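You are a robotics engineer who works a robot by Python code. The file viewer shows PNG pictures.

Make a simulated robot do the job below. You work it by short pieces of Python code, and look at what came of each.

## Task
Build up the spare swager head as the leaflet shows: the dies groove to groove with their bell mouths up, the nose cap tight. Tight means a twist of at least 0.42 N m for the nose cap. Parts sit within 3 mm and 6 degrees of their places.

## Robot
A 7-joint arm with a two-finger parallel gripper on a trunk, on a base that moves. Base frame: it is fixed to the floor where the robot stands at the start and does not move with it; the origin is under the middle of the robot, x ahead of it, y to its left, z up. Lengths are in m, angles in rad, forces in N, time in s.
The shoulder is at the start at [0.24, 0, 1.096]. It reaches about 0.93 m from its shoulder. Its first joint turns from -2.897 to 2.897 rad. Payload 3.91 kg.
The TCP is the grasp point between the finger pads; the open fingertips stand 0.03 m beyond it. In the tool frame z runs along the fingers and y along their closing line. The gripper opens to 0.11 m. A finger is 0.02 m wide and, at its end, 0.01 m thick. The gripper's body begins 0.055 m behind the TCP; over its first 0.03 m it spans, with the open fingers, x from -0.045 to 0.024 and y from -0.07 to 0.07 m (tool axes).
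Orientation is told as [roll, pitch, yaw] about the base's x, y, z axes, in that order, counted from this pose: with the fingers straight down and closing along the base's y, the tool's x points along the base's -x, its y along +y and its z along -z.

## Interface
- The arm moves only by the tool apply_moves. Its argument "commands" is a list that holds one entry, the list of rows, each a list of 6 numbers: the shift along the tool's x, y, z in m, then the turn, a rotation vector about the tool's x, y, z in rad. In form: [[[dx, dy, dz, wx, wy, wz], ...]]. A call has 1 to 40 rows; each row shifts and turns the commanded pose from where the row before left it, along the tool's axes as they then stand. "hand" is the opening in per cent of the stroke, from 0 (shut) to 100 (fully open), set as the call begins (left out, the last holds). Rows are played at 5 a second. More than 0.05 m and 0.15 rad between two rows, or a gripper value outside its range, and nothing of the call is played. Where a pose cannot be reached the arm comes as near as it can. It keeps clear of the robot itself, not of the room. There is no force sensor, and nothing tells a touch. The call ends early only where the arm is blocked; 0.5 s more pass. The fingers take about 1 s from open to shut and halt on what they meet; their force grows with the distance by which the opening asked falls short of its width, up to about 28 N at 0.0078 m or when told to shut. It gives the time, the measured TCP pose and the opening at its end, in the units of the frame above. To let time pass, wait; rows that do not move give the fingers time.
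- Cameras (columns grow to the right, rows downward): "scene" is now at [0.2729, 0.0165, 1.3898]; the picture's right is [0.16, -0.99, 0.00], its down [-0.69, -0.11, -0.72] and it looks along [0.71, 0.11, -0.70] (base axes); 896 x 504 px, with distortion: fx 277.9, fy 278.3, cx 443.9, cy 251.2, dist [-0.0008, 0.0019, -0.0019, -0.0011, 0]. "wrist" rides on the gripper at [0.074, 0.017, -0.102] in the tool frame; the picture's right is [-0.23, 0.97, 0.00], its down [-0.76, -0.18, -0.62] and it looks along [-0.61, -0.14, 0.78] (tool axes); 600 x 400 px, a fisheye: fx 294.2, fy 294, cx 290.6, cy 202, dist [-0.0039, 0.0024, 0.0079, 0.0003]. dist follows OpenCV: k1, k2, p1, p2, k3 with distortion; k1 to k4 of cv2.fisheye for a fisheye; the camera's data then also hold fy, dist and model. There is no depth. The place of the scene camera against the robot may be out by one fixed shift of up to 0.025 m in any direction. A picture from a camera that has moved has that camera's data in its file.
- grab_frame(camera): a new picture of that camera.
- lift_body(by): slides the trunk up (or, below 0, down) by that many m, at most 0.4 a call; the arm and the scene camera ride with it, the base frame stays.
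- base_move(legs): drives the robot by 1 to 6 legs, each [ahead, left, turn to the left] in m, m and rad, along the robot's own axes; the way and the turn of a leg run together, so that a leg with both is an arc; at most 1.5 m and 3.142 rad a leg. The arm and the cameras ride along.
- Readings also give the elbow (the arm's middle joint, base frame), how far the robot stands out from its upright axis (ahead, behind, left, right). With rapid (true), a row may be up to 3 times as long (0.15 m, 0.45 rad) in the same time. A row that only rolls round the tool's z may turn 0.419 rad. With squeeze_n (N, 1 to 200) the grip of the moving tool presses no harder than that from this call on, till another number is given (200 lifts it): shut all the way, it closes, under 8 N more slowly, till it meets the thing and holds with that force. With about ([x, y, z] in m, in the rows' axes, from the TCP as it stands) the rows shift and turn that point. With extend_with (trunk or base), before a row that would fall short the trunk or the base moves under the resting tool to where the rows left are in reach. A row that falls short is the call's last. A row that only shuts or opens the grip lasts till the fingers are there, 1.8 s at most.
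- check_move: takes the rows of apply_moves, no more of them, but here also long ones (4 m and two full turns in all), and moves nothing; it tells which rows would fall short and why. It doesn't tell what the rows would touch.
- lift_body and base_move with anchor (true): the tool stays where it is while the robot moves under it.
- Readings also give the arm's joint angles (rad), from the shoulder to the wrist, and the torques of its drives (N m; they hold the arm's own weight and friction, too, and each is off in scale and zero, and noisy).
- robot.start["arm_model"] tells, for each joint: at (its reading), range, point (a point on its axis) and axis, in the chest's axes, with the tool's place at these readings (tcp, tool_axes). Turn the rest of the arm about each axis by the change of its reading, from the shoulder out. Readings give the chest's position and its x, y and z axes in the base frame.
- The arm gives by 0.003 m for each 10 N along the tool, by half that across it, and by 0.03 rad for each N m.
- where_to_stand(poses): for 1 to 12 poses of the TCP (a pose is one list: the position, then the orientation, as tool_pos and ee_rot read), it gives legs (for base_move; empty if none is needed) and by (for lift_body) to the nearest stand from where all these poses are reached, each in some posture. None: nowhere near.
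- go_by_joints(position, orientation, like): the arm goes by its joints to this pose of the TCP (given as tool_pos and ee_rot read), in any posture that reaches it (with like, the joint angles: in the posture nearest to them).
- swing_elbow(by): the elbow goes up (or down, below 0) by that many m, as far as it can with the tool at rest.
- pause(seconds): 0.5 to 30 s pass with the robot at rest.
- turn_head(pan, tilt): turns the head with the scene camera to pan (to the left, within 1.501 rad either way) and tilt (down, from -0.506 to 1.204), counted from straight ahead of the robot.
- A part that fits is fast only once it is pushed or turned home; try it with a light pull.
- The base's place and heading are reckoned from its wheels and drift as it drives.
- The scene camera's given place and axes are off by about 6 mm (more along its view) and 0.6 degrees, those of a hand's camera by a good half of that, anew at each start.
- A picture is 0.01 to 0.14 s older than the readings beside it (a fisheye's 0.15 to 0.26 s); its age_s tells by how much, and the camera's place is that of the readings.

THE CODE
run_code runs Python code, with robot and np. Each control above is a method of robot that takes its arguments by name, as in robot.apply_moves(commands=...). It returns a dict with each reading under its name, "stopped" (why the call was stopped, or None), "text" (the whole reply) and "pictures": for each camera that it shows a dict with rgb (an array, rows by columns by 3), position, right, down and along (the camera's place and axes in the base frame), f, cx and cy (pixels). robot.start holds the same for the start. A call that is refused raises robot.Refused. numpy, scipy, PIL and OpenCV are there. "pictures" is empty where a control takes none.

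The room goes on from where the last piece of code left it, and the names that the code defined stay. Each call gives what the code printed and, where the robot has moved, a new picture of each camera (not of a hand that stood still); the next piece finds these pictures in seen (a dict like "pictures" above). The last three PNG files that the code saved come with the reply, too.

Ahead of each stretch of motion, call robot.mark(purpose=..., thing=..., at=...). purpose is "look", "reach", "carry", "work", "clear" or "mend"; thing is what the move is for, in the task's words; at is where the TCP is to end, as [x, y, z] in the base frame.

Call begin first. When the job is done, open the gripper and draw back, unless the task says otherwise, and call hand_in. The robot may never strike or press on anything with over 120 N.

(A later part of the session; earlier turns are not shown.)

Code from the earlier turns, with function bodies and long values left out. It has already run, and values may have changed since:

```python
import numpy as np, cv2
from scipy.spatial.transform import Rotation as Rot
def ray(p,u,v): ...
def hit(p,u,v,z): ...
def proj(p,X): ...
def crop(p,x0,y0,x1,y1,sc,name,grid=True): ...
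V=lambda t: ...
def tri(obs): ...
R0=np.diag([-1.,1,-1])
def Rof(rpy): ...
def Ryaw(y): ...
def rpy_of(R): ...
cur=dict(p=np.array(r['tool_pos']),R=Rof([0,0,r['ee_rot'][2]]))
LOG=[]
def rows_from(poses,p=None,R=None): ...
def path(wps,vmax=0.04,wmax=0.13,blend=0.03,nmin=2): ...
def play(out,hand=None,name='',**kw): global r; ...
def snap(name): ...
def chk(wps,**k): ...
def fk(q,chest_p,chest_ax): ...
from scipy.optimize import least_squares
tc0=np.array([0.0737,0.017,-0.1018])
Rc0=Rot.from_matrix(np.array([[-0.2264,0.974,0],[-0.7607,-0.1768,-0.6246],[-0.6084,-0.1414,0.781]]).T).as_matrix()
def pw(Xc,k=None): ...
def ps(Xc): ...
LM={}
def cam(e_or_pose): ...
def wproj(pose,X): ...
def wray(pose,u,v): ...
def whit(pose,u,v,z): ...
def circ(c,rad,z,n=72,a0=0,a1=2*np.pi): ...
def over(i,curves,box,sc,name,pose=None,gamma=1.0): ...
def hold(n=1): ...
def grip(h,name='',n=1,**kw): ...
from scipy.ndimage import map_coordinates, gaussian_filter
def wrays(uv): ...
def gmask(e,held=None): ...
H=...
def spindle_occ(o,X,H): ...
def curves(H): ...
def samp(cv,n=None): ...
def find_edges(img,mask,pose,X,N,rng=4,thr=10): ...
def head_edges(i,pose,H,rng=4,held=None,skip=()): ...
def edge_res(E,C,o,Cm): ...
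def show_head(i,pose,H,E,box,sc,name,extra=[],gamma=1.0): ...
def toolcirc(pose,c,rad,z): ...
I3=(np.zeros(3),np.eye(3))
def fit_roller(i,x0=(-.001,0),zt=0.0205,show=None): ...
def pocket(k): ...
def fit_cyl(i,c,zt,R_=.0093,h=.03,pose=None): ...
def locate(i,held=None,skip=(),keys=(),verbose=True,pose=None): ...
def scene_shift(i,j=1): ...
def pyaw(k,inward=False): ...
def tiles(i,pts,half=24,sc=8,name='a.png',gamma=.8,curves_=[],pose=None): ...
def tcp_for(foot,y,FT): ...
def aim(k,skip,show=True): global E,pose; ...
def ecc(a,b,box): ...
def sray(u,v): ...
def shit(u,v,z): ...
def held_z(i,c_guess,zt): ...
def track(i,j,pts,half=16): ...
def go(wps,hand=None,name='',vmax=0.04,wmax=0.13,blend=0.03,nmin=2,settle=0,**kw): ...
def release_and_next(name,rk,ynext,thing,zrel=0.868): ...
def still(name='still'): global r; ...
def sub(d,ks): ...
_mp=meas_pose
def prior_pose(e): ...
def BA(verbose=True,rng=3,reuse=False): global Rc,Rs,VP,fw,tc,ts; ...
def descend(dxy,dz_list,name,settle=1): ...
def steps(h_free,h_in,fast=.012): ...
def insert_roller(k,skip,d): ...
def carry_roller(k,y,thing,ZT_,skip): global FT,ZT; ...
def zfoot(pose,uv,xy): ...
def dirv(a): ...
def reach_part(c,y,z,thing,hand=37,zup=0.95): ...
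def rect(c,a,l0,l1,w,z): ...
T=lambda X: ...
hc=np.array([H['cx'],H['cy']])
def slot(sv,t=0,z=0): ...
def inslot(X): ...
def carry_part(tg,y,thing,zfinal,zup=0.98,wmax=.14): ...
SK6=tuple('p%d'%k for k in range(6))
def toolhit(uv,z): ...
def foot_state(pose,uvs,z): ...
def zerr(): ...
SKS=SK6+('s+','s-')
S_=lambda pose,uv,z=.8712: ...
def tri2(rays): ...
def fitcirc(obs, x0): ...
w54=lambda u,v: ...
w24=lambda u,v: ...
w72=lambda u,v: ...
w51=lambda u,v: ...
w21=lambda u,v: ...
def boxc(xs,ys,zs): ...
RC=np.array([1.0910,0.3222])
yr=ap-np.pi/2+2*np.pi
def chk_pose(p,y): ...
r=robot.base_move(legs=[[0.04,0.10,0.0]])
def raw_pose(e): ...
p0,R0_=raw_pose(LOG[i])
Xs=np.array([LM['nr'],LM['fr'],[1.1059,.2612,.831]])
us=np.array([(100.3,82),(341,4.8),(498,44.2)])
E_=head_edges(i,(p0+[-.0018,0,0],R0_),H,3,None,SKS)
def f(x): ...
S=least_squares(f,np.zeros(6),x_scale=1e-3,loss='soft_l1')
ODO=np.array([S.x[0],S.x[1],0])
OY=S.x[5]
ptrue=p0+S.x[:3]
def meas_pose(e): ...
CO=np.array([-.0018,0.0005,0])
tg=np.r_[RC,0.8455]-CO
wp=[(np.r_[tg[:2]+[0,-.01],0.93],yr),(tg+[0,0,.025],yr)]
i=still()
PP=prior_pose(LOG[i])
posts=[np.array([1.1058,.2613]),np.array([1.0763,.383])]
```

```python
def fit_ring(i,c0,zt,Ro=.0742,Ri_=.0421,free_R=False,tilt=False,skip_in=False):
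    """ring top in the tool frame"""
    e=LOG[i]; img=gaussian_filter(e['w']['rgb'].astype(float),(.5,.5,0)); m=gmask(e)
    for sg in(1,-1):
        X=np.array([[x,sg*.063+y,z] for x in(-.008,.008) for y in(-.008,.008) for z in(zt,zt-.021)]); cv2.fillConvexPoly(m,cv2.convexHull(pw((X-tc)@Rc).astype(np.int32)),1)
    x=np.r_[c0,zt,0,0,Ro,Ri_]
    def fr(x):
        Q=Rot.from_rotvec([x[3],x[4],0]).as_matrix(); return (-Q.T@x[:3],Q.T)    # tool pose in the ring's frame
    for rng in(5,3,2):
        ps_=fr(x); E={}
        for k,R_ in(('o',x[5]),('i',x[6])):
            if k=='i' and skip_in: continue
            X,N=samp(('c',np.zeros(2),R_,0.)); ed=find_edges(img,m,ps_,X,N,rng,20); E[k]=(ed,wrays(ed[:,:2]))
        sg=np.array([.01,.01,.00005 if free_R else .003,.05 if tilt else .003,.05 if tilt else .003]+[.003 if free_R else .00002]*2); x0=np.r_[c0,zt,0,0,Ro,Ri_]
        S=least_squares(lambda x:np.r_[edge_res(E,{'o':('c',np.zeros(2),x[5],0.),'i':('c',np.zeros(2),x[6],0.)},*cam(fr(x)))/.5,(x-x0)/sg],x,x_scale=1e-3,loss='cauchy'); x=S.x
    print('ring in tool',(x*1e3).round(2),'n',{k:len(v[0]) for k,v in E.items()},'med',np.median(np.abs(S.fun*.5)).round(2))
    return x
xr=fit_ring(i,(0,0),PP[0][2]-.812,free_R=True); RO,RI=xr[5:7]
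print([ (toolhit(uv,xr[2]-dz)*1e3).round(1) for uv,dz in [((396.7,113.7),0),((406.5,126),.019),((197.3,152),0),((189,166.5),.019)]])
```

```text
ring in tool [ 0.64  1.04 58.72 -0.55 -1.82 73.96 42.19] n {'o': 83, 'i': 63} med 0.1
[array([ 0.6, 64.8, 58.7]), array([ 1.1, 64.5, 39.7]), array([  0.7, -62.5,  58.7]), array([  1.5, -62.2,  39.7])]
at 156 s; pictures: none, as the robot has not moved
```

```python
dxy=(cur['R']@np.array([xr[0],xr[1],0]))[:2]
descend(dxy,[.003,.006,.007,.005,.0028,.0012],'at ring',settle=2)
grip(100,'spread',n=2); i=still()
xr=fit_ring(i,(0,0),.0337,RO,RI,tilt=True)
```

```text
100 at ring t 157.3 cmd [1.0919 0.3226 0.8455] 6.521 err mm [ 1.  -0.7  0.4] rot [0.0, 0.001, 0.232] grip 0.086 q [-0.478, 1.648, 1.85, 1.035, 1.361, 1.375, -2.442] tq [-0.45, 20.98, -7.22, -1.65, -0.05, 0.13, -0.09]
101 spread t 162.7 cmd [1.0919 0.3226 0.8455] 6.521 err mm [ 0.8 -0.7  0.6] rot [0.0, 0.001, 0.232] grip 0.0957 q [-0.478, 1.648, 1.85, 1.035, 1.36, 1.375, -2.442] tq [-0.01, 21.33, -6.96, -1.94, -0.08, 0.16, -0.01]
102 still t 163.6 cmd [1.0919 0.3226 0.8455] 6.521 err mm [ 0.8 -0.7  0.6] rot [0.0, 0.001, 0.232] grip 0.0957 q [-0.478, 1.648, 1.85, 1.033, 1.36, 1.375, -2.442] tq [0.45, 21.34, -7.23, -1.47, 0.01, 0.14, -0.05]
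ring in tool [ 4.600e-01 -1.500e-01  3.264e+01  1.000e-02 -4.320e+00  7.396e+01
  4.219e+01] n {'o': 61, 'i': 63} med 0.09
at 164 s; pictures: scene, wrist
```

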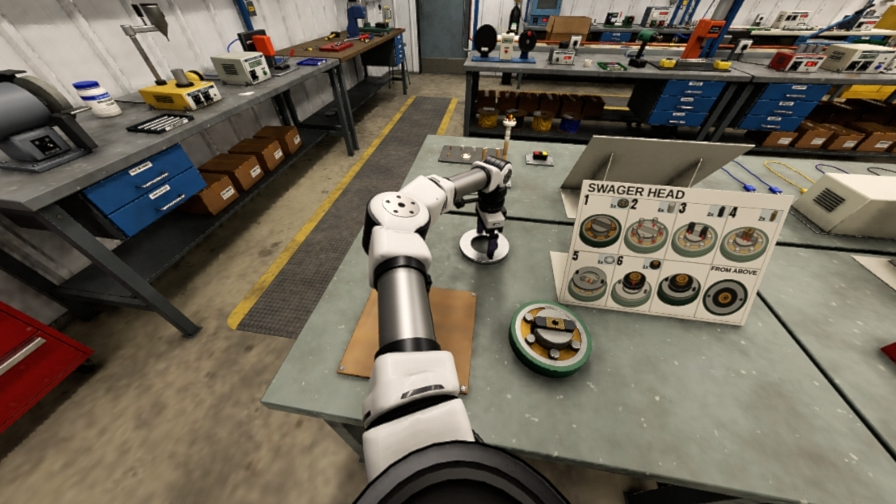

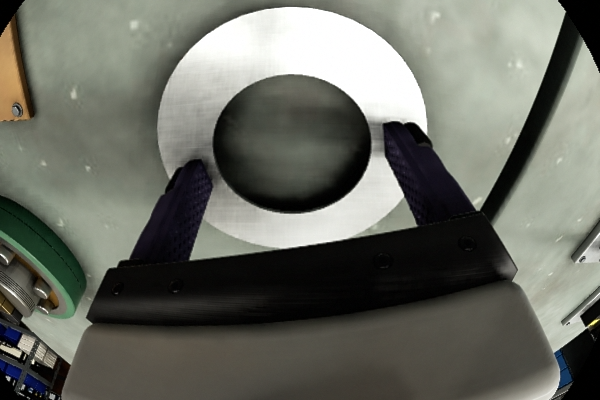

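```python
yR=H['sa']+1.5*np.pi
robot.mark(purpose="carry", thing="retaining ring", at=[H['cx'],H['cy'],0.885])
descend((0,0),[-.002,-.004,-.005,-.004],'lift ring',settle=1)
xr=fit_ring(len(LOG)-1,(0,0),.033,RO,RI,tilt=True)
```

```text
103 lift ring t 165.0 cmd [1.0919 0.3226 0.8605] 6.521 err mm [ 1.2 -1.2 -0.4] rot [0.0, 0.001, 0.232] grip 0.0957 q [-0.483, 1.667, 1.84, 1.04, 1.349, 1.393, -2.443] tq [0.17, 22.53, -7.83, -1.9, -0.1, 0.18, -0.05]
ring in tool [ 4.500e-01 -1.600e-01  3.266e+01  2.000e-02 -5.160e+00  7.396e+01
  4.219e+01] n {'o': 60, 'i': 63} med 0.08
at 165 s; pictures: scene, wrist
```

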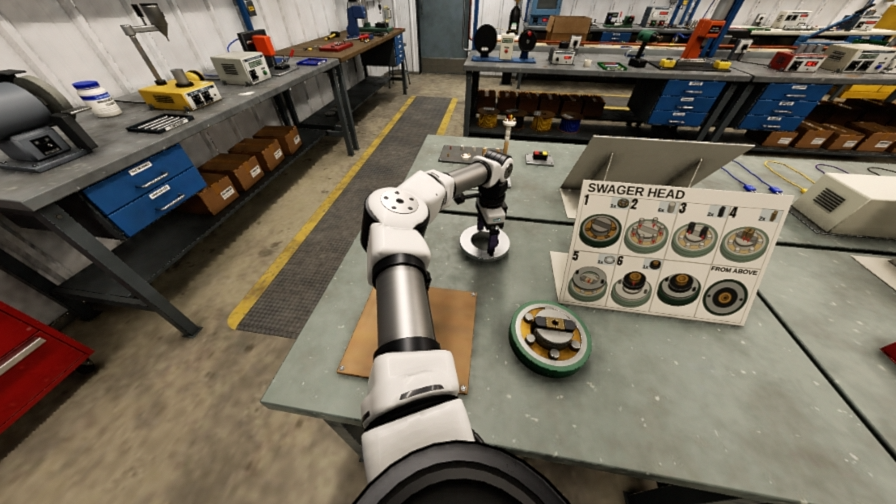

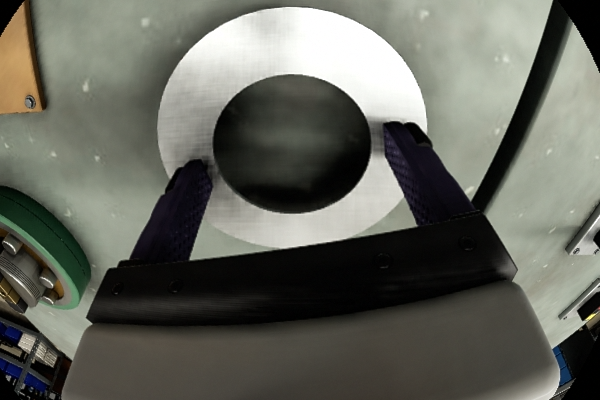

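```python
CO=np.array([-.0012,0.0003,0])
tg=tcp_for(np.r_[hc,0.881],yR,np.array([xr[0],xr[1],.045]))-CO
wp=[(np.r_[cur['p'][:2],0.93],cur['yaw']),([1.12,0.10,0.945],yR+.45),(tg+[-.008,.006,.018],yR),(tg,yR)]
c_=chk(wp,vmax=.03,wmax=.11); assert c_.startswith('every'),c_
go(wp,name='ring above head',vmax=.03,wmax=.11); i=still()
xr=fit_ring(i,(0,0),.033,RO,RI,tilt=True)
show_head(i,meas_pose(LOG[i]),H,{},(150,0,440,250),5,'a.png',gamma=.7)
```

```text
104 ring above head t 172.2 cmd [1.2164 0.0212 0.926 ] 4.601 err mm [-1.  -2.2 -0.5] rot [-0.003, -0.002, -1.689] grip 0.0957 q [-0.649, 1.785, 1.597, 2.135, 1.401, 1.438, -1.468] tq [-0.95, 13.86, -9.51, -0.78, -0.1, -0.01, -0.1]
105 still t 173.1 cmd [1.2164 0.0212 0.926 ] 4.601 err mm [-1.3 -2.2 -0.1] rot [-0.001, -0.002, -1.688] grip 0.0957 q [-0.651, 1.785, 1.597, 2.135, 1.4, 1.438, -1.468] tq [-0.09, 13.98, -8.87, -1.41, -0.02, 0.02, -0.04]
ring in tool [ 0.56 -0.09 32.58  2.15 -8.15 73.96 42.19] n {'o': 53, 'i': 63} med 0.15
at 173 s; pictures: scene, wrist, a.png
```

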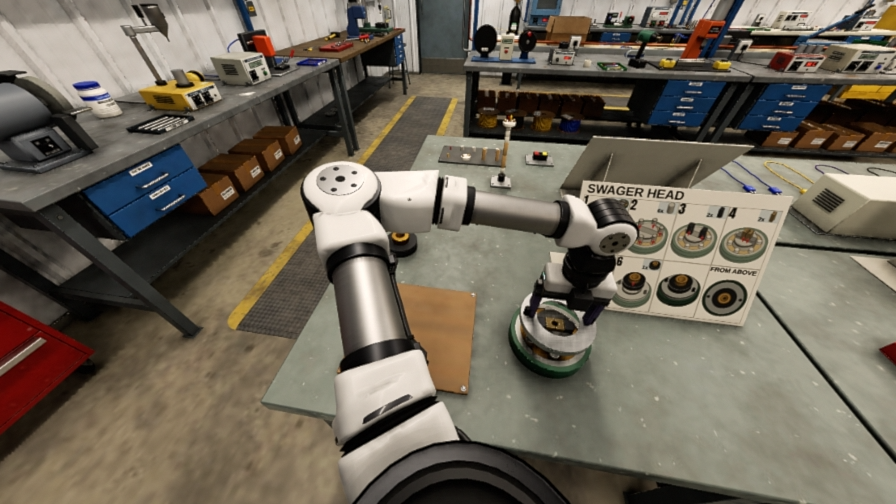

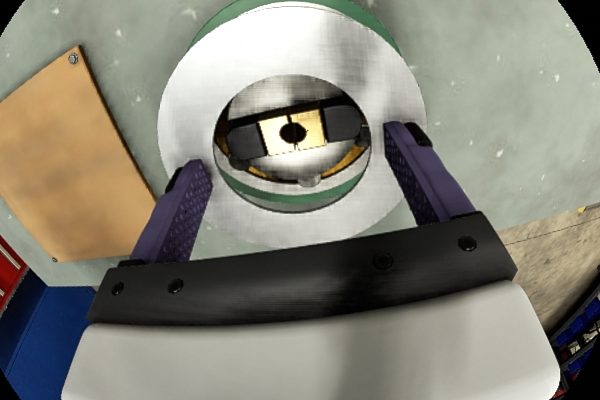

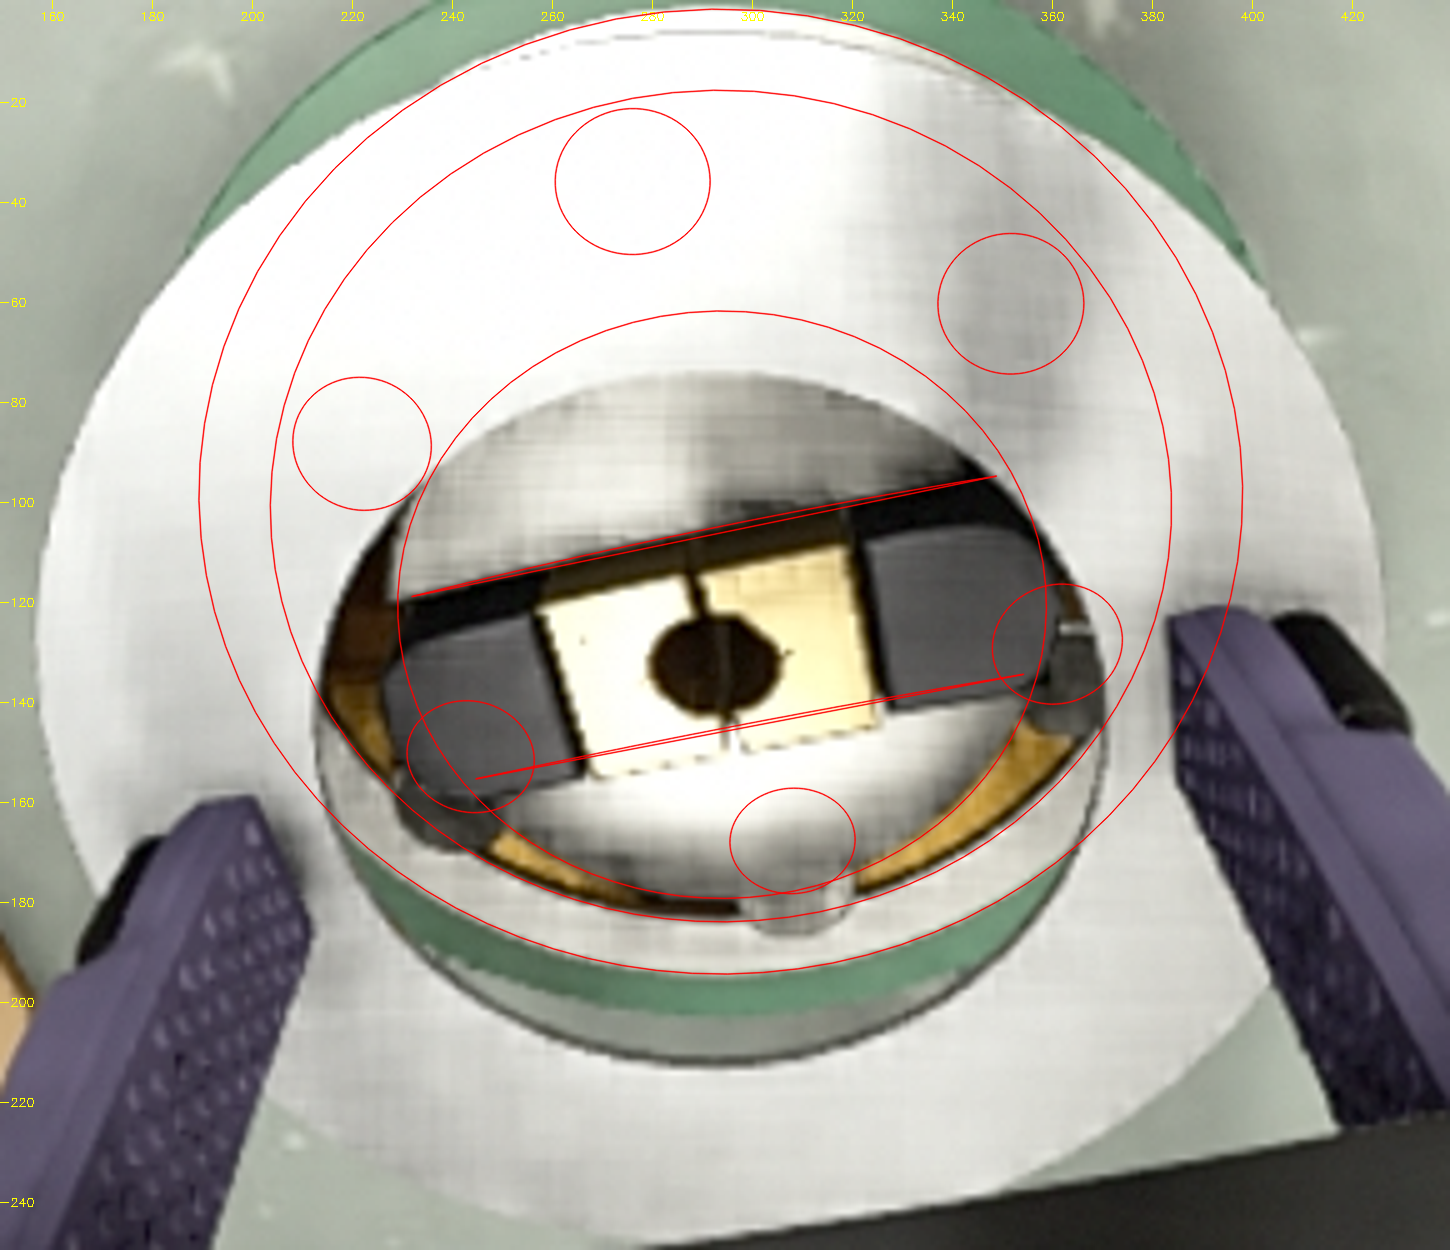

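```python
_gm=gmask; RINGX=None
def gmask(e,held=None):
    m=_gm(e,None if isinstance(held,str) else held)
    if isinstance(held,str) and held=='ring':
        m2=np.zeros_like(m); cv2.fillPoly(m2,[wproj(I3,circ(RINGX[:2],RO+.001,RINGX[2])).astype(np.int32)],1); cv2.fillPoly(m2,[wproj(I3,circ(RINGX[:2],RI-.002,RINGX[2]+.001)).astype(np.int32)],0); m|=m2
    return m
RINGX=xr
pose,E,_=locate(i,'ring',SK6+('s-',))
ringc=lambda pose:pose[0]+pose[1]@(RINGX[:3]+[0,0,.002])
d=np.r_[hc,0]-ringc(pose); print('ring to spindle',(d[:2]*1e3).round(2),'top z',ringc(pose)[2]+.002,'die centre',S_(pose,(292.7,132.7),.8712))
show_head(i,pose,H,E,(200,0,390,220),6,'a.png',gamma=.7)
```

```text
locate 105 d [ 0.4 -0.4 -0.5 -0.6 -0.4 -0.9] n {'Rw': 28, 'Ri': 26, 'Rs': 16, 's+': 24} med 0.15 true-cmd [-2.4 -1.2 -1. ] [-1.4000e-03 -1.9000e-03 -1.6879e+00]
ring to spindle [1.18 1.41] top z 0.892423740214376 die centre [-0.2, -0.3]
at 173 s; pictures: a.png
```

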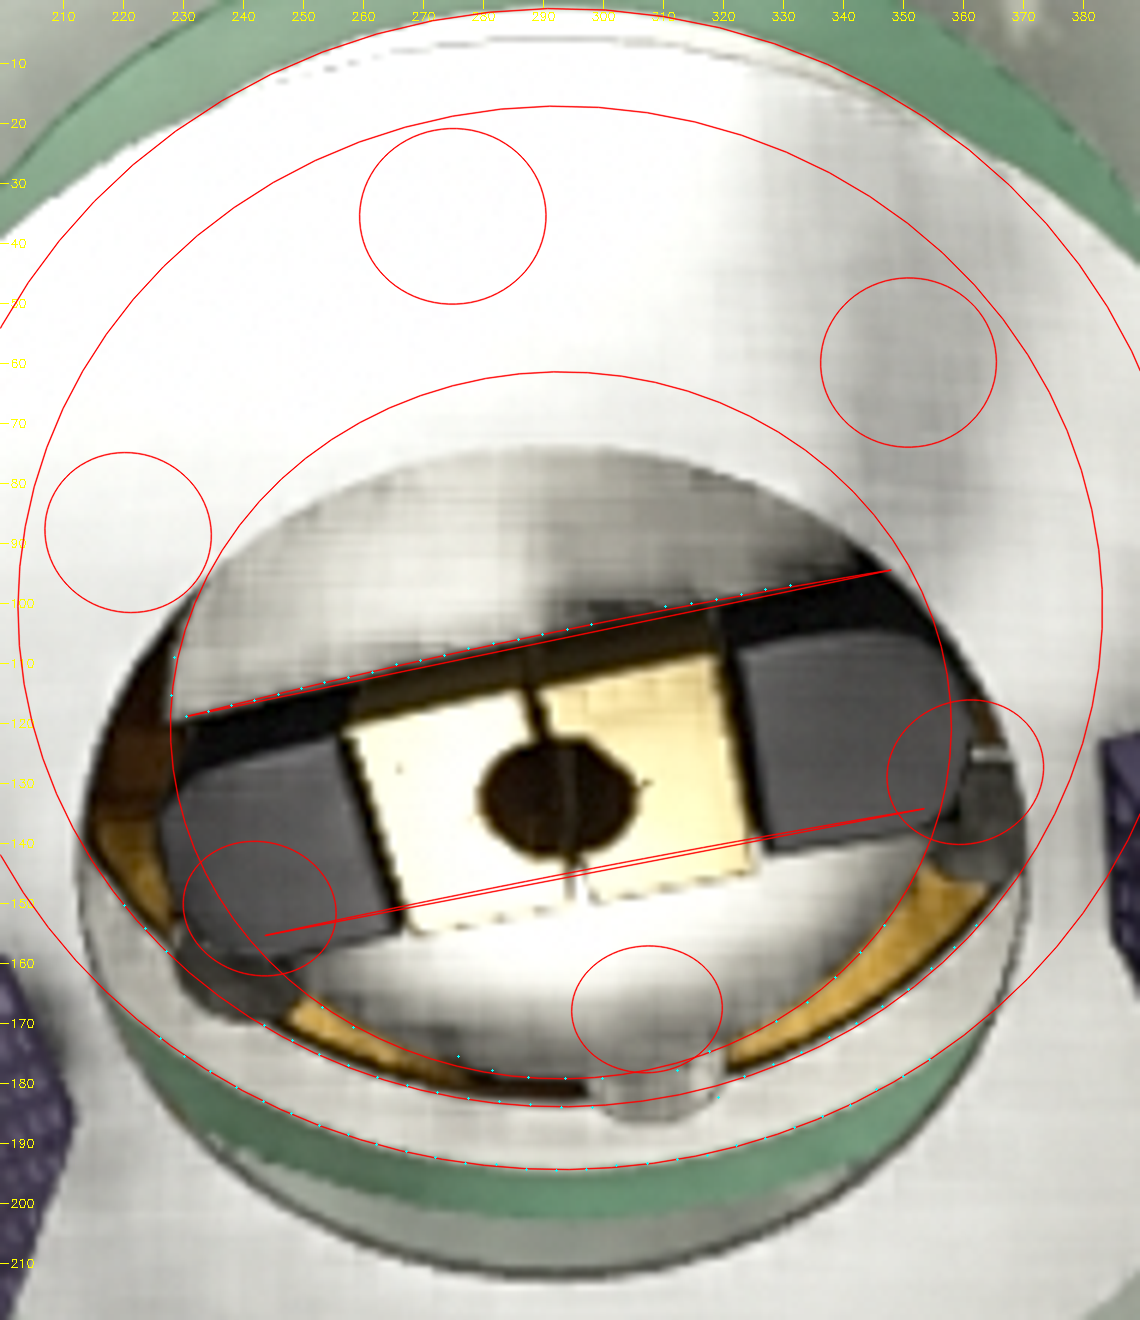

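```python
descend(d[:2]*.9,[.002,.005,.006,.004,.003,.003,.003],'ring past backers',settle=1); i=still()
RINGX=fit_ring(i,(0,0),.033,RO,RI,tilt=True); pose,E,_=locate(i,'ring',SK6+('s-',))
d=np.r_[hc,0]-ringc(pose); print('ring to spindle',(d[:2]*1e3).round(2),'top z',ringc(pose)[2]+.002)
if zerr()<.0025 and np.hypot(*d[:2])<.002:
    descend(d[:2]*.8,[.001,.002,.003,.003,.003,.003],'ring on spindle',settle=1); i=still()
    RINGX=fit_ring(i,(0,0),.033,RO,RI,tilt=True); pose,E,_=locate(i,'ring',SK6+('s-',))
    d=np.r_[hc,0]-ringc(pose); print('ring to spindle',(d[:2]*1e3).round(2),'top z',ringc(pose)[2]+.002)
```

```text
106 ring past backers t 177.1 cmd [1.2175 0.0224 0.9   ] 4.601 err mm [-0.6 -0.5 -0.3] rot [-0.003, -0.002, -1.688] grip 0.0957 q [-0.635, 1.756, 1.655, 2.129, 1.454, 1.405, -1.473] tq [-0.16, 14.29, -8.97, -0.79, -0.1, 0.01, -0.11]
107 still t 177.9 cmd [1.2175 0.0224 0.9   ] 4.601 err mm [-0.6 -0.6  0. ] rot [-0.001, -0.002, -1.688] grip 0.0957 q [-0.637, 1.756, 1.653, 2.129, 1.454, 1.405, -1.473] tq [-0.7, 14.15, -8.71, -1.04, -0.02, 0.0, -0.01]
ring in tool [ 0.56 -0.09 32.6   1.5  -5.9  73.96 42.19] n {'o': 57, 'i': 63} med 0.1
locate 107 d [-0.2 -0.3 -0.7 -0.2 -0.3 -1. ] n {'Rs': 28, 's+': 26} med 0.1 true-cmd [-2.1  0.1 -0.3] [-1.1000e-03 -1.1000e-03 -1.6882e+00]
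ring to spindle [-0.21 -1.14] top z 0.8671052441666165
108 ring on spindle t 180.1 cmd [1.2173 0.0215 0.885 ] 4.601 err mm [-1.3 -1.7 -1. ] rot [-0.003, -0.002, -1.688] grip 0.0957 q [-0.632, 1.738, 1.688, 2.135, 1.487, 1.386, -1.484] tq [-0.71, 14.16, -9.0, -0.26, -0.04, 0.01, -0.07]
109 still t 180.9 cmd [1.2173 0.0215 0.885 ] 4.601 err mm [-1.4 -1.7 -0.6] rot [-0.001, -0.002, -1.688] grip 0.0957 q [-0.632, 1.74, 1.688, 2.135, 1.487, 1.386, -1.482] tq [-0.02, 14.33, -8.59, -0.6, 0.0, 0.03, -0.02]
ring in tool [ 6.100e-01 -6.000e-02  3.260e+01  1.400e-01 -2.680e+00  7.396e+01
  4.219e+01] n {'o': 51, 'i': 33} med 0.16
locate 109 d [ 0.5  0.1  0.1 -0.  -0.2 -0.3] n {'Rs': 12, 's+': 21} med 0.1 true-cmd [-2.2 -0.2 -0.2] [-2.1000e-03 -1.6000e-03 -1.6882e+00]
ring to spindle [0.11 0.05] top z 0.8521462280306975
at 181 s; pictures: scene, wrist
```

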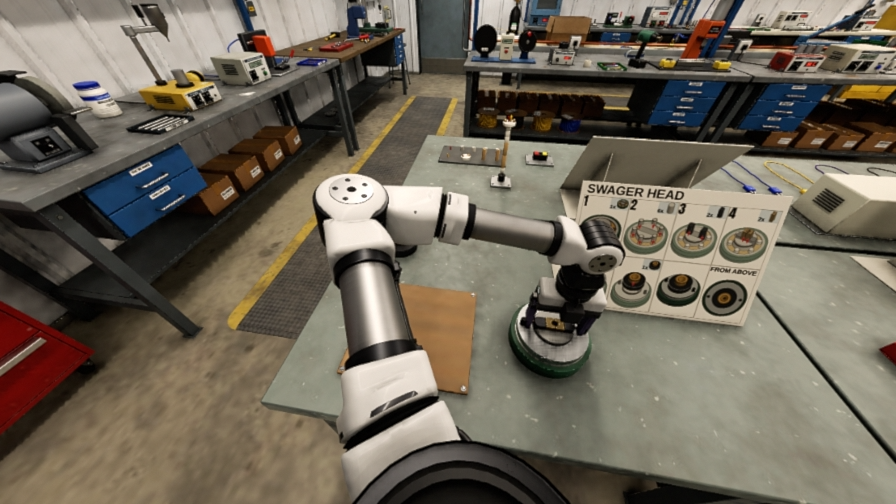

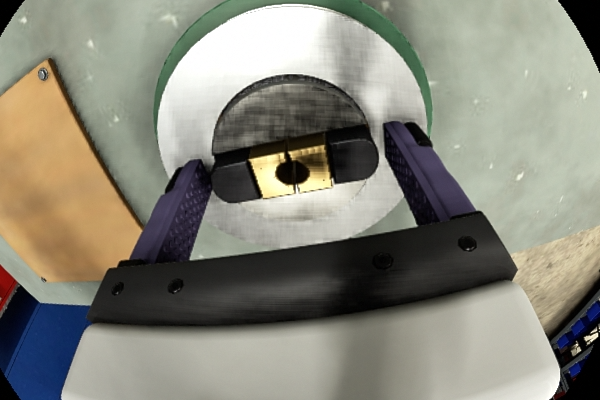

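```python
descend((0,0),[.0015,.002,.002,.0015,.001],'ring seat',settle=1); i=still()
RINGX=fit_ring(i,(0,0),.033,RO,RI,tilt=True); pose,E,_=locate(i,'ring',SK6+('s-',))
d=np.r_[hc,0]-ringc(pose); print('ring to spindle',(d[:2]*1e3).round(2),'top z',ringc(pose)[2]+.002)
crop(LOG[i]['s'],495,290,615,390,8,'a.png')
```

```text
110 ring seat t 184.4 cmd [1.2173 0.0215 0.877 ] 4.601 err mm [ 0.1 -2.2  4.5] rot [0.001, 0.001, -1.688] grip 0.0957 q [-0.632, 1.735, 1.696, 2.136, 1.499, 1.379, -1.485] tq [-0.03, 12.73, -6.33, -0.42, 0.04, -0.16, -0.06]
111 still t 185.2 cmd [1.2173 0.0215 0.877 ] 4.601 err mm [ 0.1 -2.2  4.5] rot [0.001, 0.001, -1.688] grip 0.0957 q [-0.632, 1.735, 1.696, 2.136, 1.499, 1.379, -1.485] tq [-0.07, 12.17, -5.86, -0.38, 0.01, -0.2, -0.08]
ring in tool [ 0.63 -0.09 32.53  0.23 -1.3  73.96 42.19] n {'o': 58, 'i': 33} med 0.14
locate 111 d [-0.5  0.2 -0.1 -0.  -0.4 -0.7] n {'Rs': 10, 's+': 22} med 0.18 true-cmd [-2.4 -0.2  3.7] [ 0.      0.0021 -1.6874]
ring to spindle [ 0.22 -0.1 ] top z 0.8481603365824051
at 186 s; pictures: scene, wrist, a.png
```

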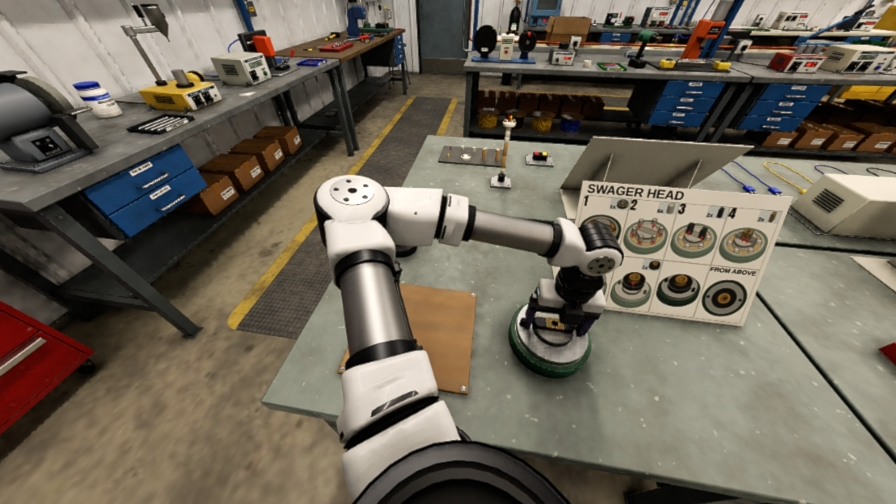

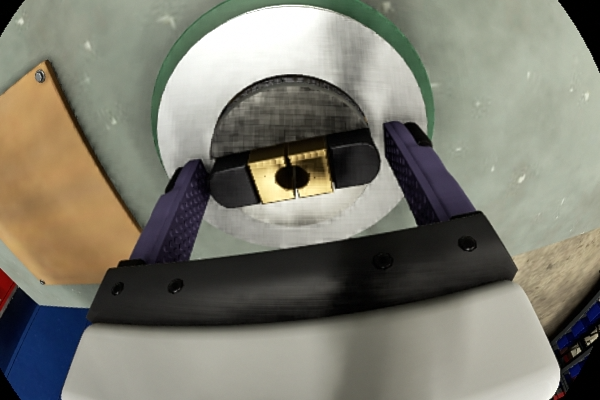

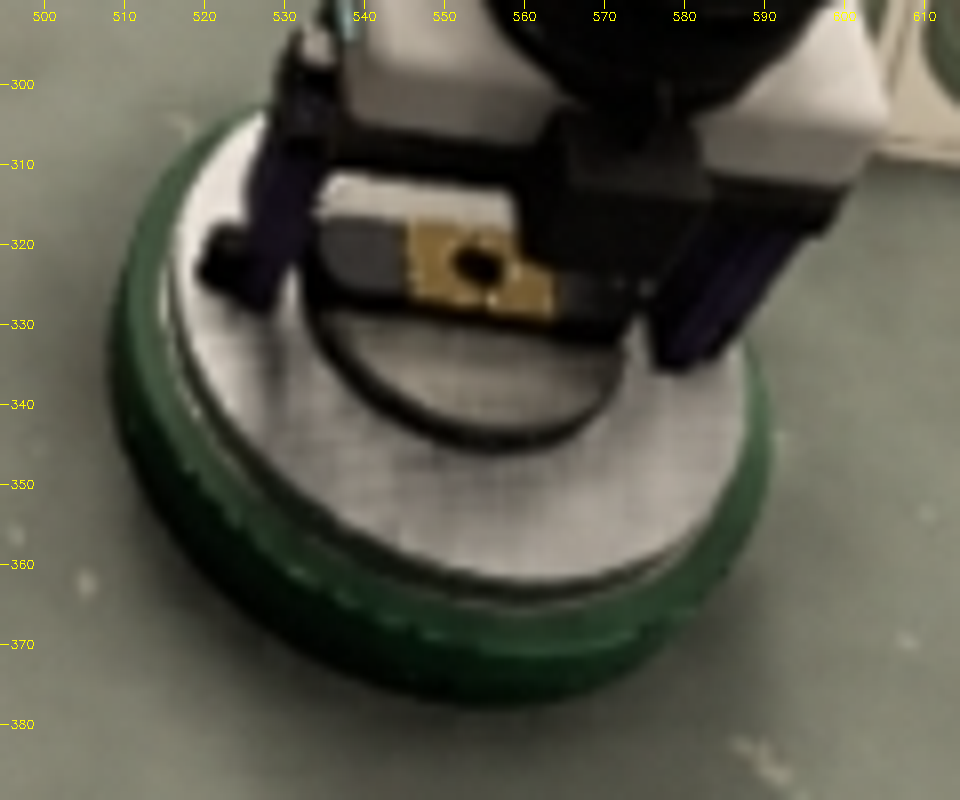

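```python
robot.mark(purpose="clear", thing="retaining ring", at=[H['cx'],H['cy'],0.95])
descend((0,0),[-.002,-.002],'ease',settle=0)
grip(80,'let go ring'); i=len(LOG)-1
RINGX=fit_ring(i,(0,0),.033,RO,RI,tilt=True)
print(r['grip_width'])
```

```text
112 ease t 186.2 cmd [1.2173 0.0215 0.881 ] 4.601 err mm [ 0.1 -2.2  0.5] rot [0.001, -0.001, -1.688] grip 0.0957 q [-0.632, 1.735, 1.695, 2.136, 1.497, 1.379, -1.485] tq [-0.56, 14.31, -8.74, -0.57, -0.15, -0.05, -0.08]
113 let go ring t 187.3 cmd [1.2173 0.0215 0.881 ] 4.601 err mm [ 0.4 -2.1  0.6] rot [0.001, -0.001, -1.688] grip 0.0858 q [-0.632, 1.735, 1.695, 2.136, 1.497, 1.379, -1.485] tq [-0.49, 14.0, -8.34, -0.43, -0.01, -0.01, -0.07]
ring in tool [ 6.300e-01  1.200e-01  3.254e+01 -8.500e-01 -1.000e-02  7.396e+01
  4.219e+01] n {'o': 54, 'i': 29} med 0.16
0.0858
at 187 s; pictures: scene, wrist
```

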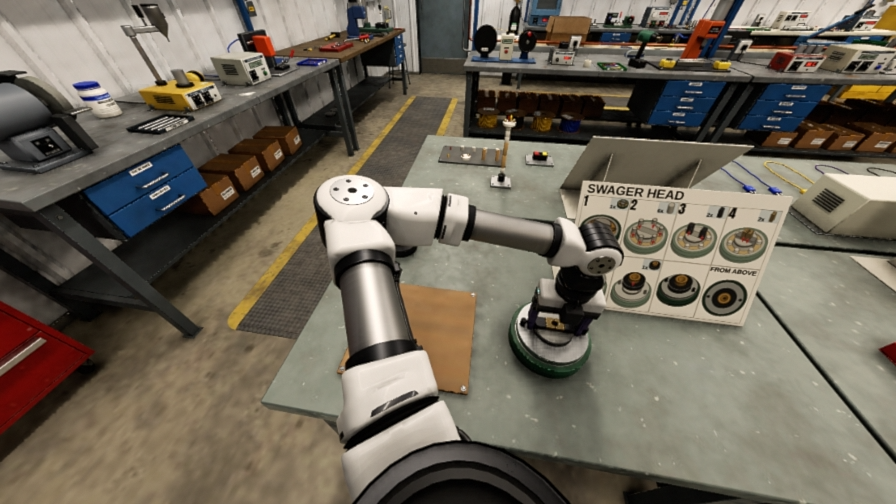

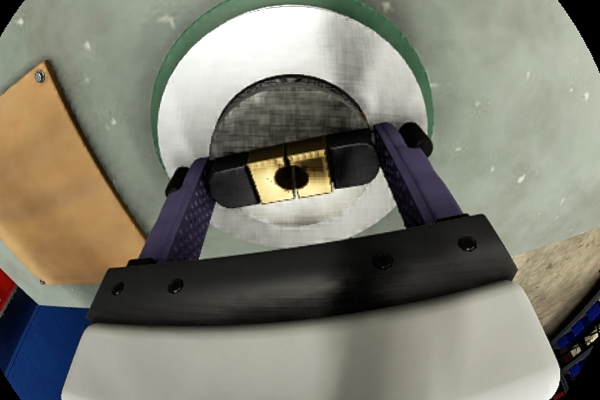

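```python
CC=np.array([0.8416,0.3156]); yC=np.radians(342)
CO=np.array([-.001,0.0,0]); tg=np.r_[CC,0.8595]-CO
wp=[(np.r_[cur['p'][:2],0.955],cur['yaw']),(np.r_[tg[:2]+[.01,-.008],0.93],yC),(tg+[0,0,.004],yC)]
c_=chk(wp); assert c_.startswith('every'),c_
robot.mark(purpose="reach", thing="nose cap", at=[float(x) for x in tg])
go(wp,name='at cap'); i=still(); PP=prior_pose(LOG[i])
over(i,[circ(CC,.0484,.8255),circ(CC,.0255,.8455),circ(CC,.0138,.8455)],(180,30,410,250),5,'a.png',pose=PP,gamma=.7)
crop(LOG[i]['s'],495,285,615,390,8,'b.png')
```

```text
114 at cap t 191.3 cmd [0.8426 0.3156 0.8635] 5.969 err mm [-1.1  0.5  0.2] rot [-0.002, 0.0, -0.324] grip 0.0876 q [-0.84, 1.634, 1.782, 0.976, 1.398, 1.435, -1.48] tq [-0.82, 21.95, -7.03, -0.78, 0.04, -0.08, -0.07]
115 still t 191.8 cmd [0.8426 0.3156 0.8635] 5.969 err mm [-1.1  0.5  0.4] rot [-0.002, 0.0, -0.324] grip 0.0876 q [-0.84, 1.634, 1.782, 0.977, 1.398, 1.435, -1.48] tq [-0.28, 22.07, -6.96, -1.21, -0.02, 0.09, -0.05]
at 192 s; pictures: scene, wrist, a.png, b.png
```

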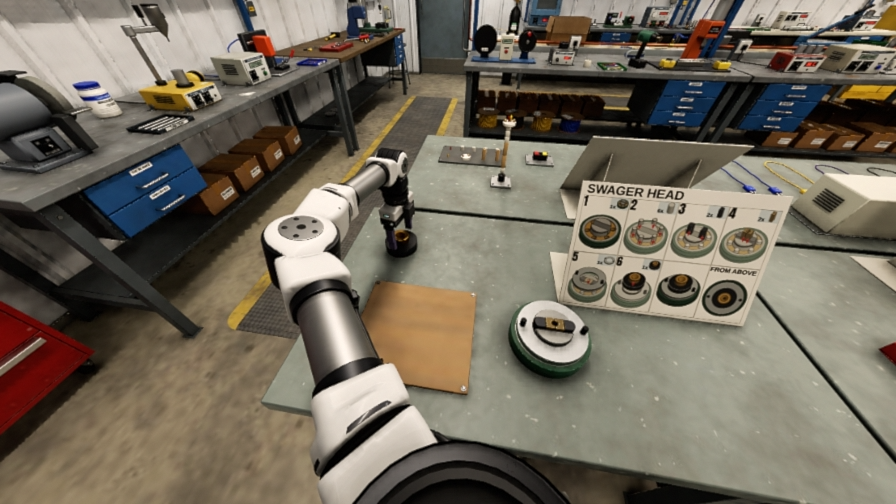

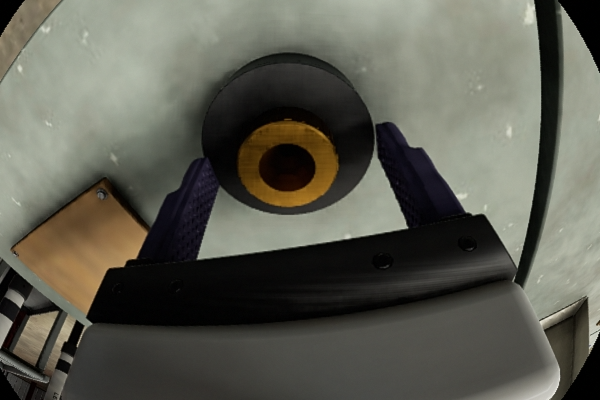

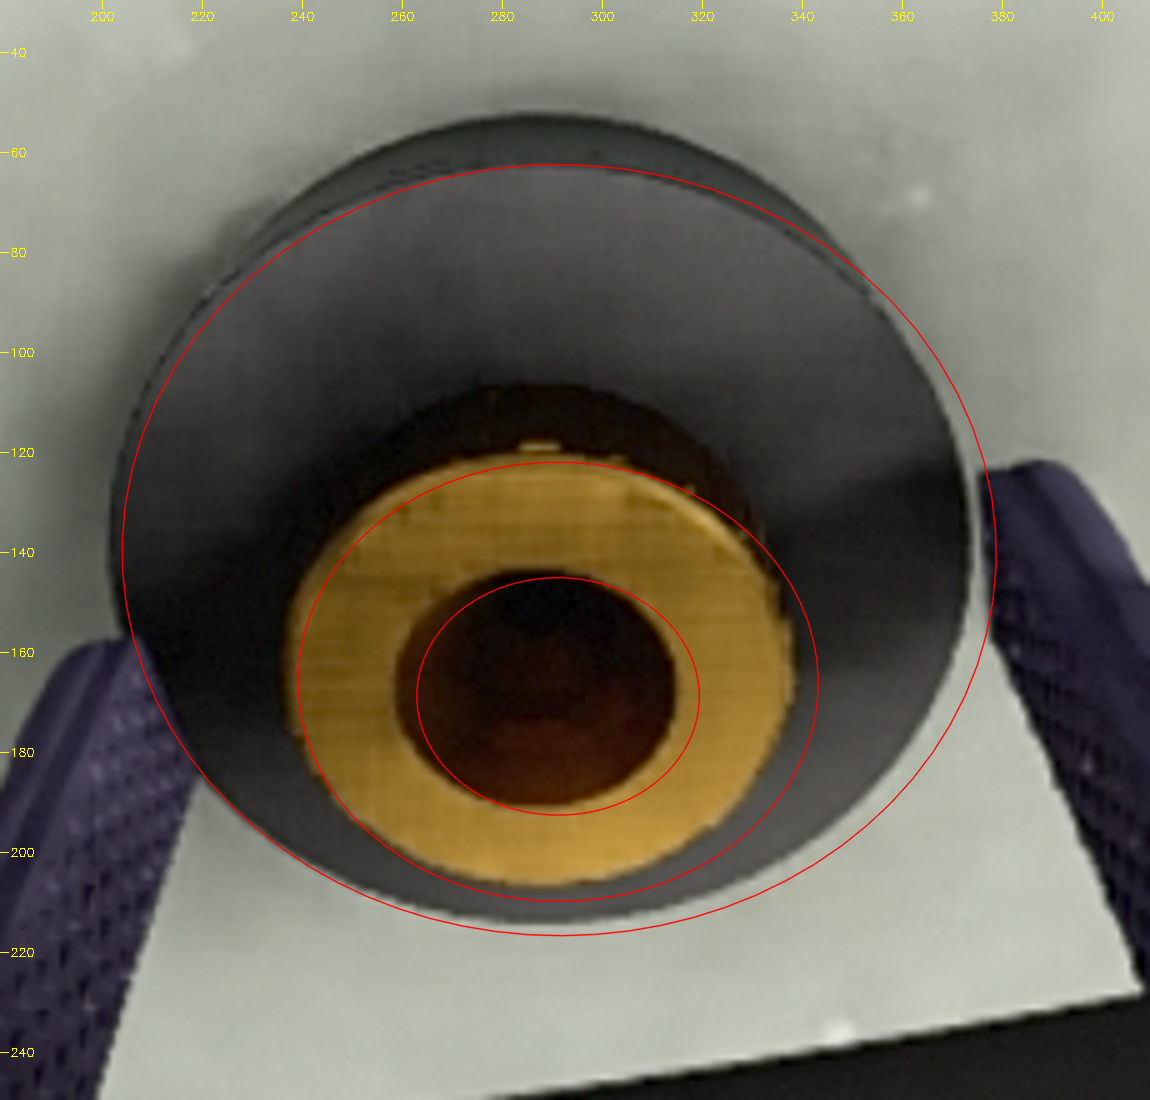

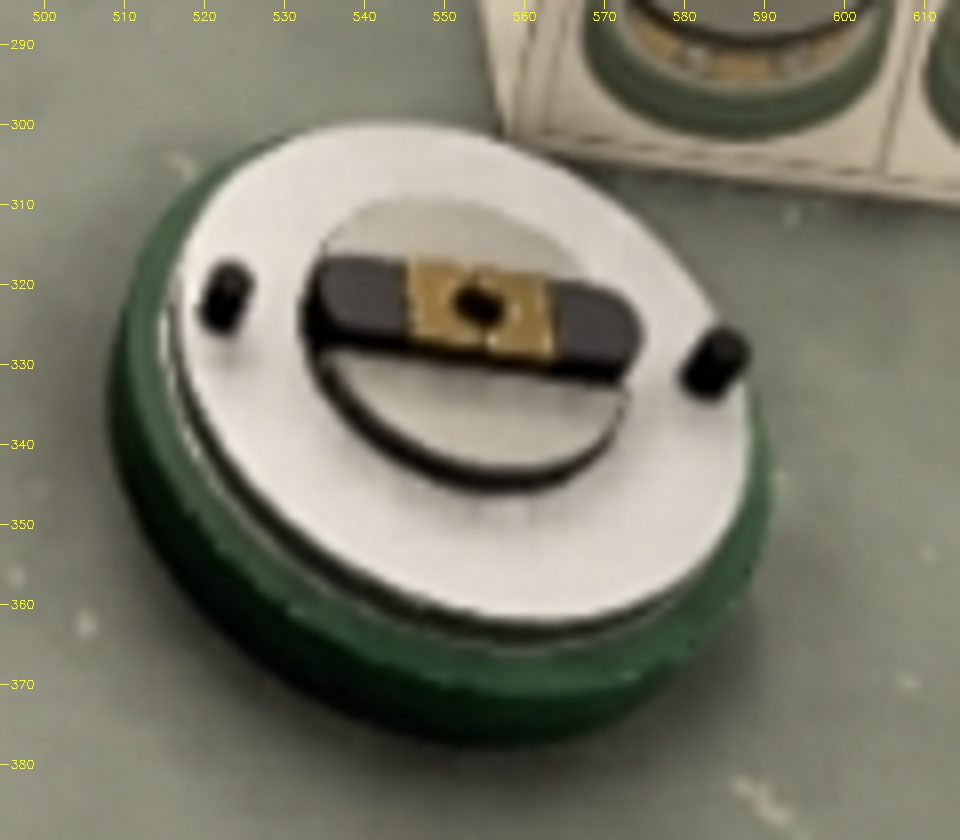

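```python
def cap_edges(i,pose,C,rng,keys=('top','foot','knob','bore'),extra_mask=None):
    e=LOG[i]; img=gaussian_filter(255*(e['w']['rgb']/255.)**.7,(.5,.5,0)); m=gmask(e); o,_=cam(pose); E={}
    for k in keys:
        X,N=samp(C[k],90); u=(o-X.mean(0))[:2]; u/=np.linalg.norm(u); f_=N[:,:2]@u
        ok={'top':f_<-.15,'foot':f_>.72,'knob':f_<-.2,'bore':f_>-2}[k]
        ed=find_edges(img,m,pose,X[ok],N[ok],rng,10)
        if len(ed): E[k]=(ed,wrays(ed[:,:2]))
    return E
def capC(x): c=x[:2]; return dict(top=('c',c,x[2],x[3]),foot=('c',c,x[4],x[5]),knob=('c',c,x[6],x[7]),bore=('c',c,x[8],x[7]))
side={'top':[(VP[72],[(590,171.3),(580,173.7),(570,180),(560,189),(550,202),(543,215),(540.3,227),(544,236.5),(552,239.2),(560,237)]),(VP[51],[(17.4,259),(25,253.2),(40,258.5),(50,265),(60,273.5),(70.2,289),(65,296.5),(57,295.5),(21,268)]),(VP[21],[(0,123.5),(10,135),(20,149),(30,168),(35.4,191),(32,206),(20,211.7),(5,207.5)])],
'foot':[(VP[72],[(574,157),(565,159.2),(555,165.5),(545,174.5),(535,188),(529,204),(528.3,212)]),(VP[51],[(33,238.5),(40,239.6),(50,244.3),(60,251),(70,260.5),(78.3,275)]),(VP[21],[(2,96.8),(20,104),(30,113.3),(40,127),(50,148),(53.7,168),(52,181)])],
'knob':[(VP[72],[(571,236.8),(580,234),(590,225),(597,213),(598.6,205)]),(VP[51],[(48,297.7),(40,295),(30,288),(25,283)])],
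'bore':[(VP[72],[(590,210.4),(583,213.5),(576,221.5),(573.6,227),(576.5,229.6),(584,225.5),(590,218),(591.5,213)]),(VP[51],[(28.5,282.5),(31,281.2),(38,284.5),(44.5,291.5),(42,293.7),(34,289.5)])]}
x=np.array([CC[0],CC[1]-.002,.0478,.8255,.0478,.798,.025,.8455,.0137,0,0,0])
for rng in (5,3,2):
    EC=cap_edges(i,(PP[0]+x[9:],PP[1]),capC(x),rng)
    def f(x):
        C=capC(x); out=[edge_res(EC,C,*cam((PP[0]+x[9:],PP[1])))/.4,x[9:]/[.003,.003,.0007]]
        for k,L in side.items():
            for ps_,uvs in L:
                for uv in uvs: out.append([(np.linalg.norm(whit(ps_,*uv,C[k][3])[:2]-C[k][1])-C[k][2])/.0012])
        return np.concatenate(out)
    S=least_squares(f,x,x_scale=1e-3,loss='soft_l1'); x=S.x
print(x.round(4),{k:len(v[0]) for k,v in EC.items()}); CAP=x.copy(); PC=(PP[0]+x[9:],PP[1])
for z in (x[7],x[3],x[5]): print((PC[1].T@(np.r_[x[:2],z]-PC[0])*1e3).round(1))
over(i,[samp(c,90)[0] for c in capC(x).values()],(180,30,410,250),5,'a.png',pose=PC,gamma=.7)
```

```text
[8.415e-01 3.157e-01 4.810e-02 8.245e-01 4.800e-02 7.977e-01 2.420e-02
 8.452e-01 1.380e-02 1.500e-03 1.600e-03 1.000e-04] {'top': 34, 'foot': 22, 'knob': 39, 'bore': 90}
[-0.1 -2.8 18.6]
[-0.1 -2.7 39.4]
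[-0.1 -2.7 66.2]
at 192 s; pictures: a.png
```

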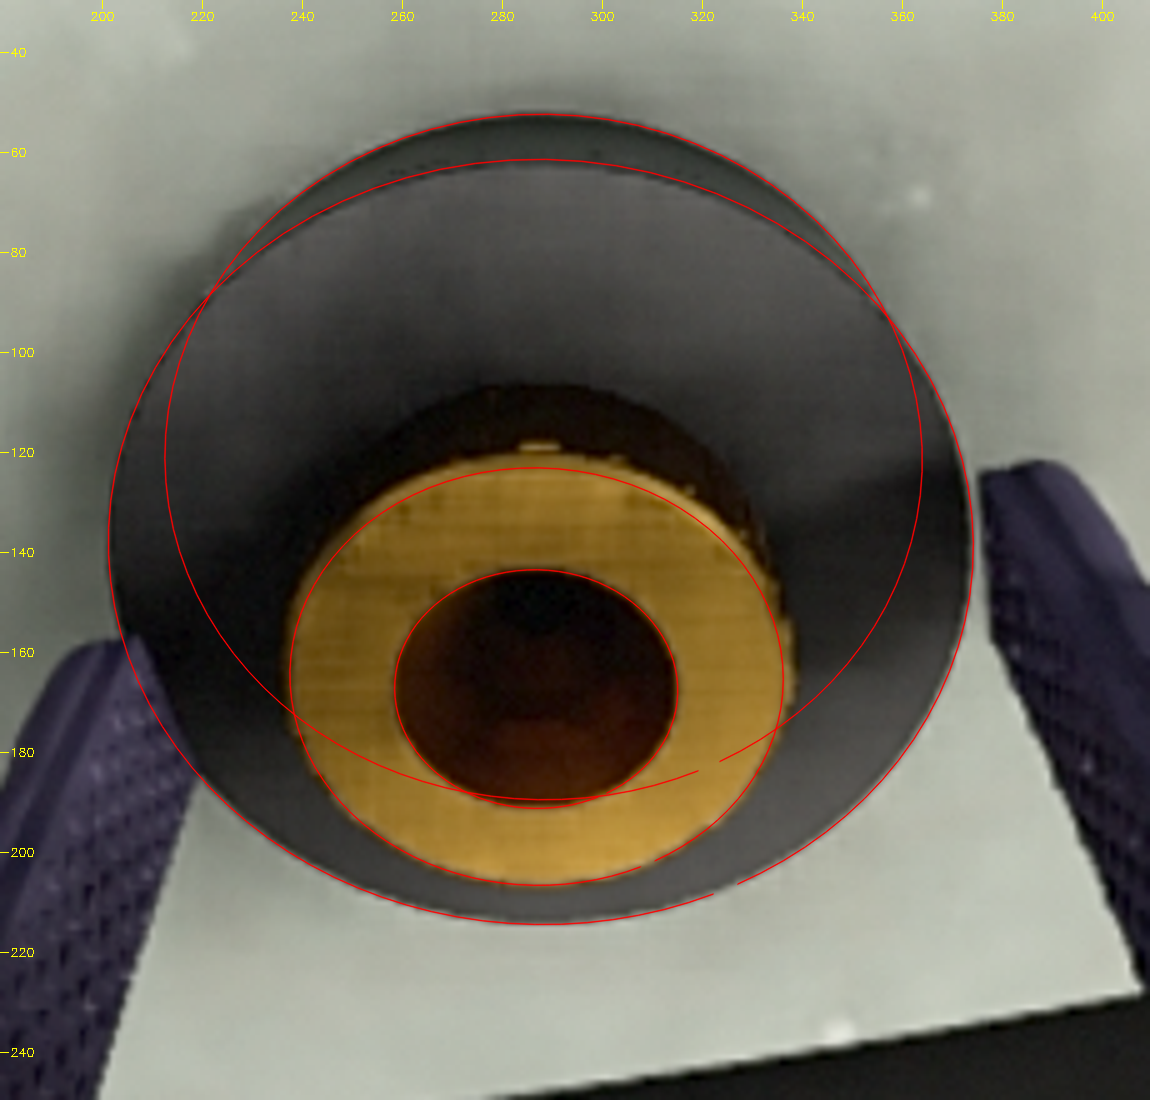

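```python
descend((cur['R']@np.array([-.0001,-.0027,0]))[:2],[.0015,.002,.0015],'centre cap',settle=1)
grip(0,'grip cap',n=2); i=len(LOG)-1
def fit_cap(i,x0):
    """cap in the tool frame: x,y,z of the knob's top centre and tilt"""
    C=dict(top=('c',np.zeros(2),CAP[2],CAP[3]-CAP[7]),foot=('c',np.zeros(2),CAP[4],CAP[5]-CAP[7]),knob=('c',np.zeros(2),CAP[6],0.),bore=('c',np.zeros(2),CAP[8],0.))
    def fr(x):
        Q=Rot.from_rotvec([x[3],x[4],0]).as_matrix()@R0; return (-Q.T@x[:3],Q.T)
    x=np.r_[x0,0,0]; xi=x.copy()
    for rng in(5,3,2):
        E=cap_edges(i,fr(x),C,rng)
        S=least_squares(lambda x:np.r_[edge_res(E,C,*cam(fr(x)))/.4,(x-xi)/[.005,.005,.002,.015,.015]],x,x_scale=1e-3,loss='cauchy'); x=S.x
    print('cap in tool',(x*1e3).round(2).tolist(),{k:len(v[0]) for k,v in E.items()},np.median(np.abs(S.fun*.4)).round(2)); return x
xc=fit_cap(i,(0,0,.0136))
```

```text
116 centre cap t 192.6 cmd [0.8419 0.313  0.8585] 5.969 err mm [-0.1  1.5  0.6] rot [-0.002, -0.001, -0.324] grip 0.0876 q [-0.846, 1.628, 1.785, 0.99, 1.403, 1.426, -1.485] tq [0.05, 21.25, -7.0, -0.94, 0.09, -0.03, -0.07]
117 grip cap t 194.1 cmd [0.8419 0.313  0.8585] 5.969 err mm [-0.2  1.7  0.3] rot [-0.002, -0.001, -0.324] grip 0.0486 q [-0.846, 1.627, 1.785, 0.988, 1.403, 1.426, -1.484] tq [0.57, 21.44, -6.96, -0.91, -0.01, 0.46, -0.02]
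cap in tool [-0.11, -0.17, 12.68, -2.2, 1.04] {'top': 19, 'foot': 22, 'knob': 32, 'bore': 90} 0.08
at 194 s; pictures: scene, wrist
```

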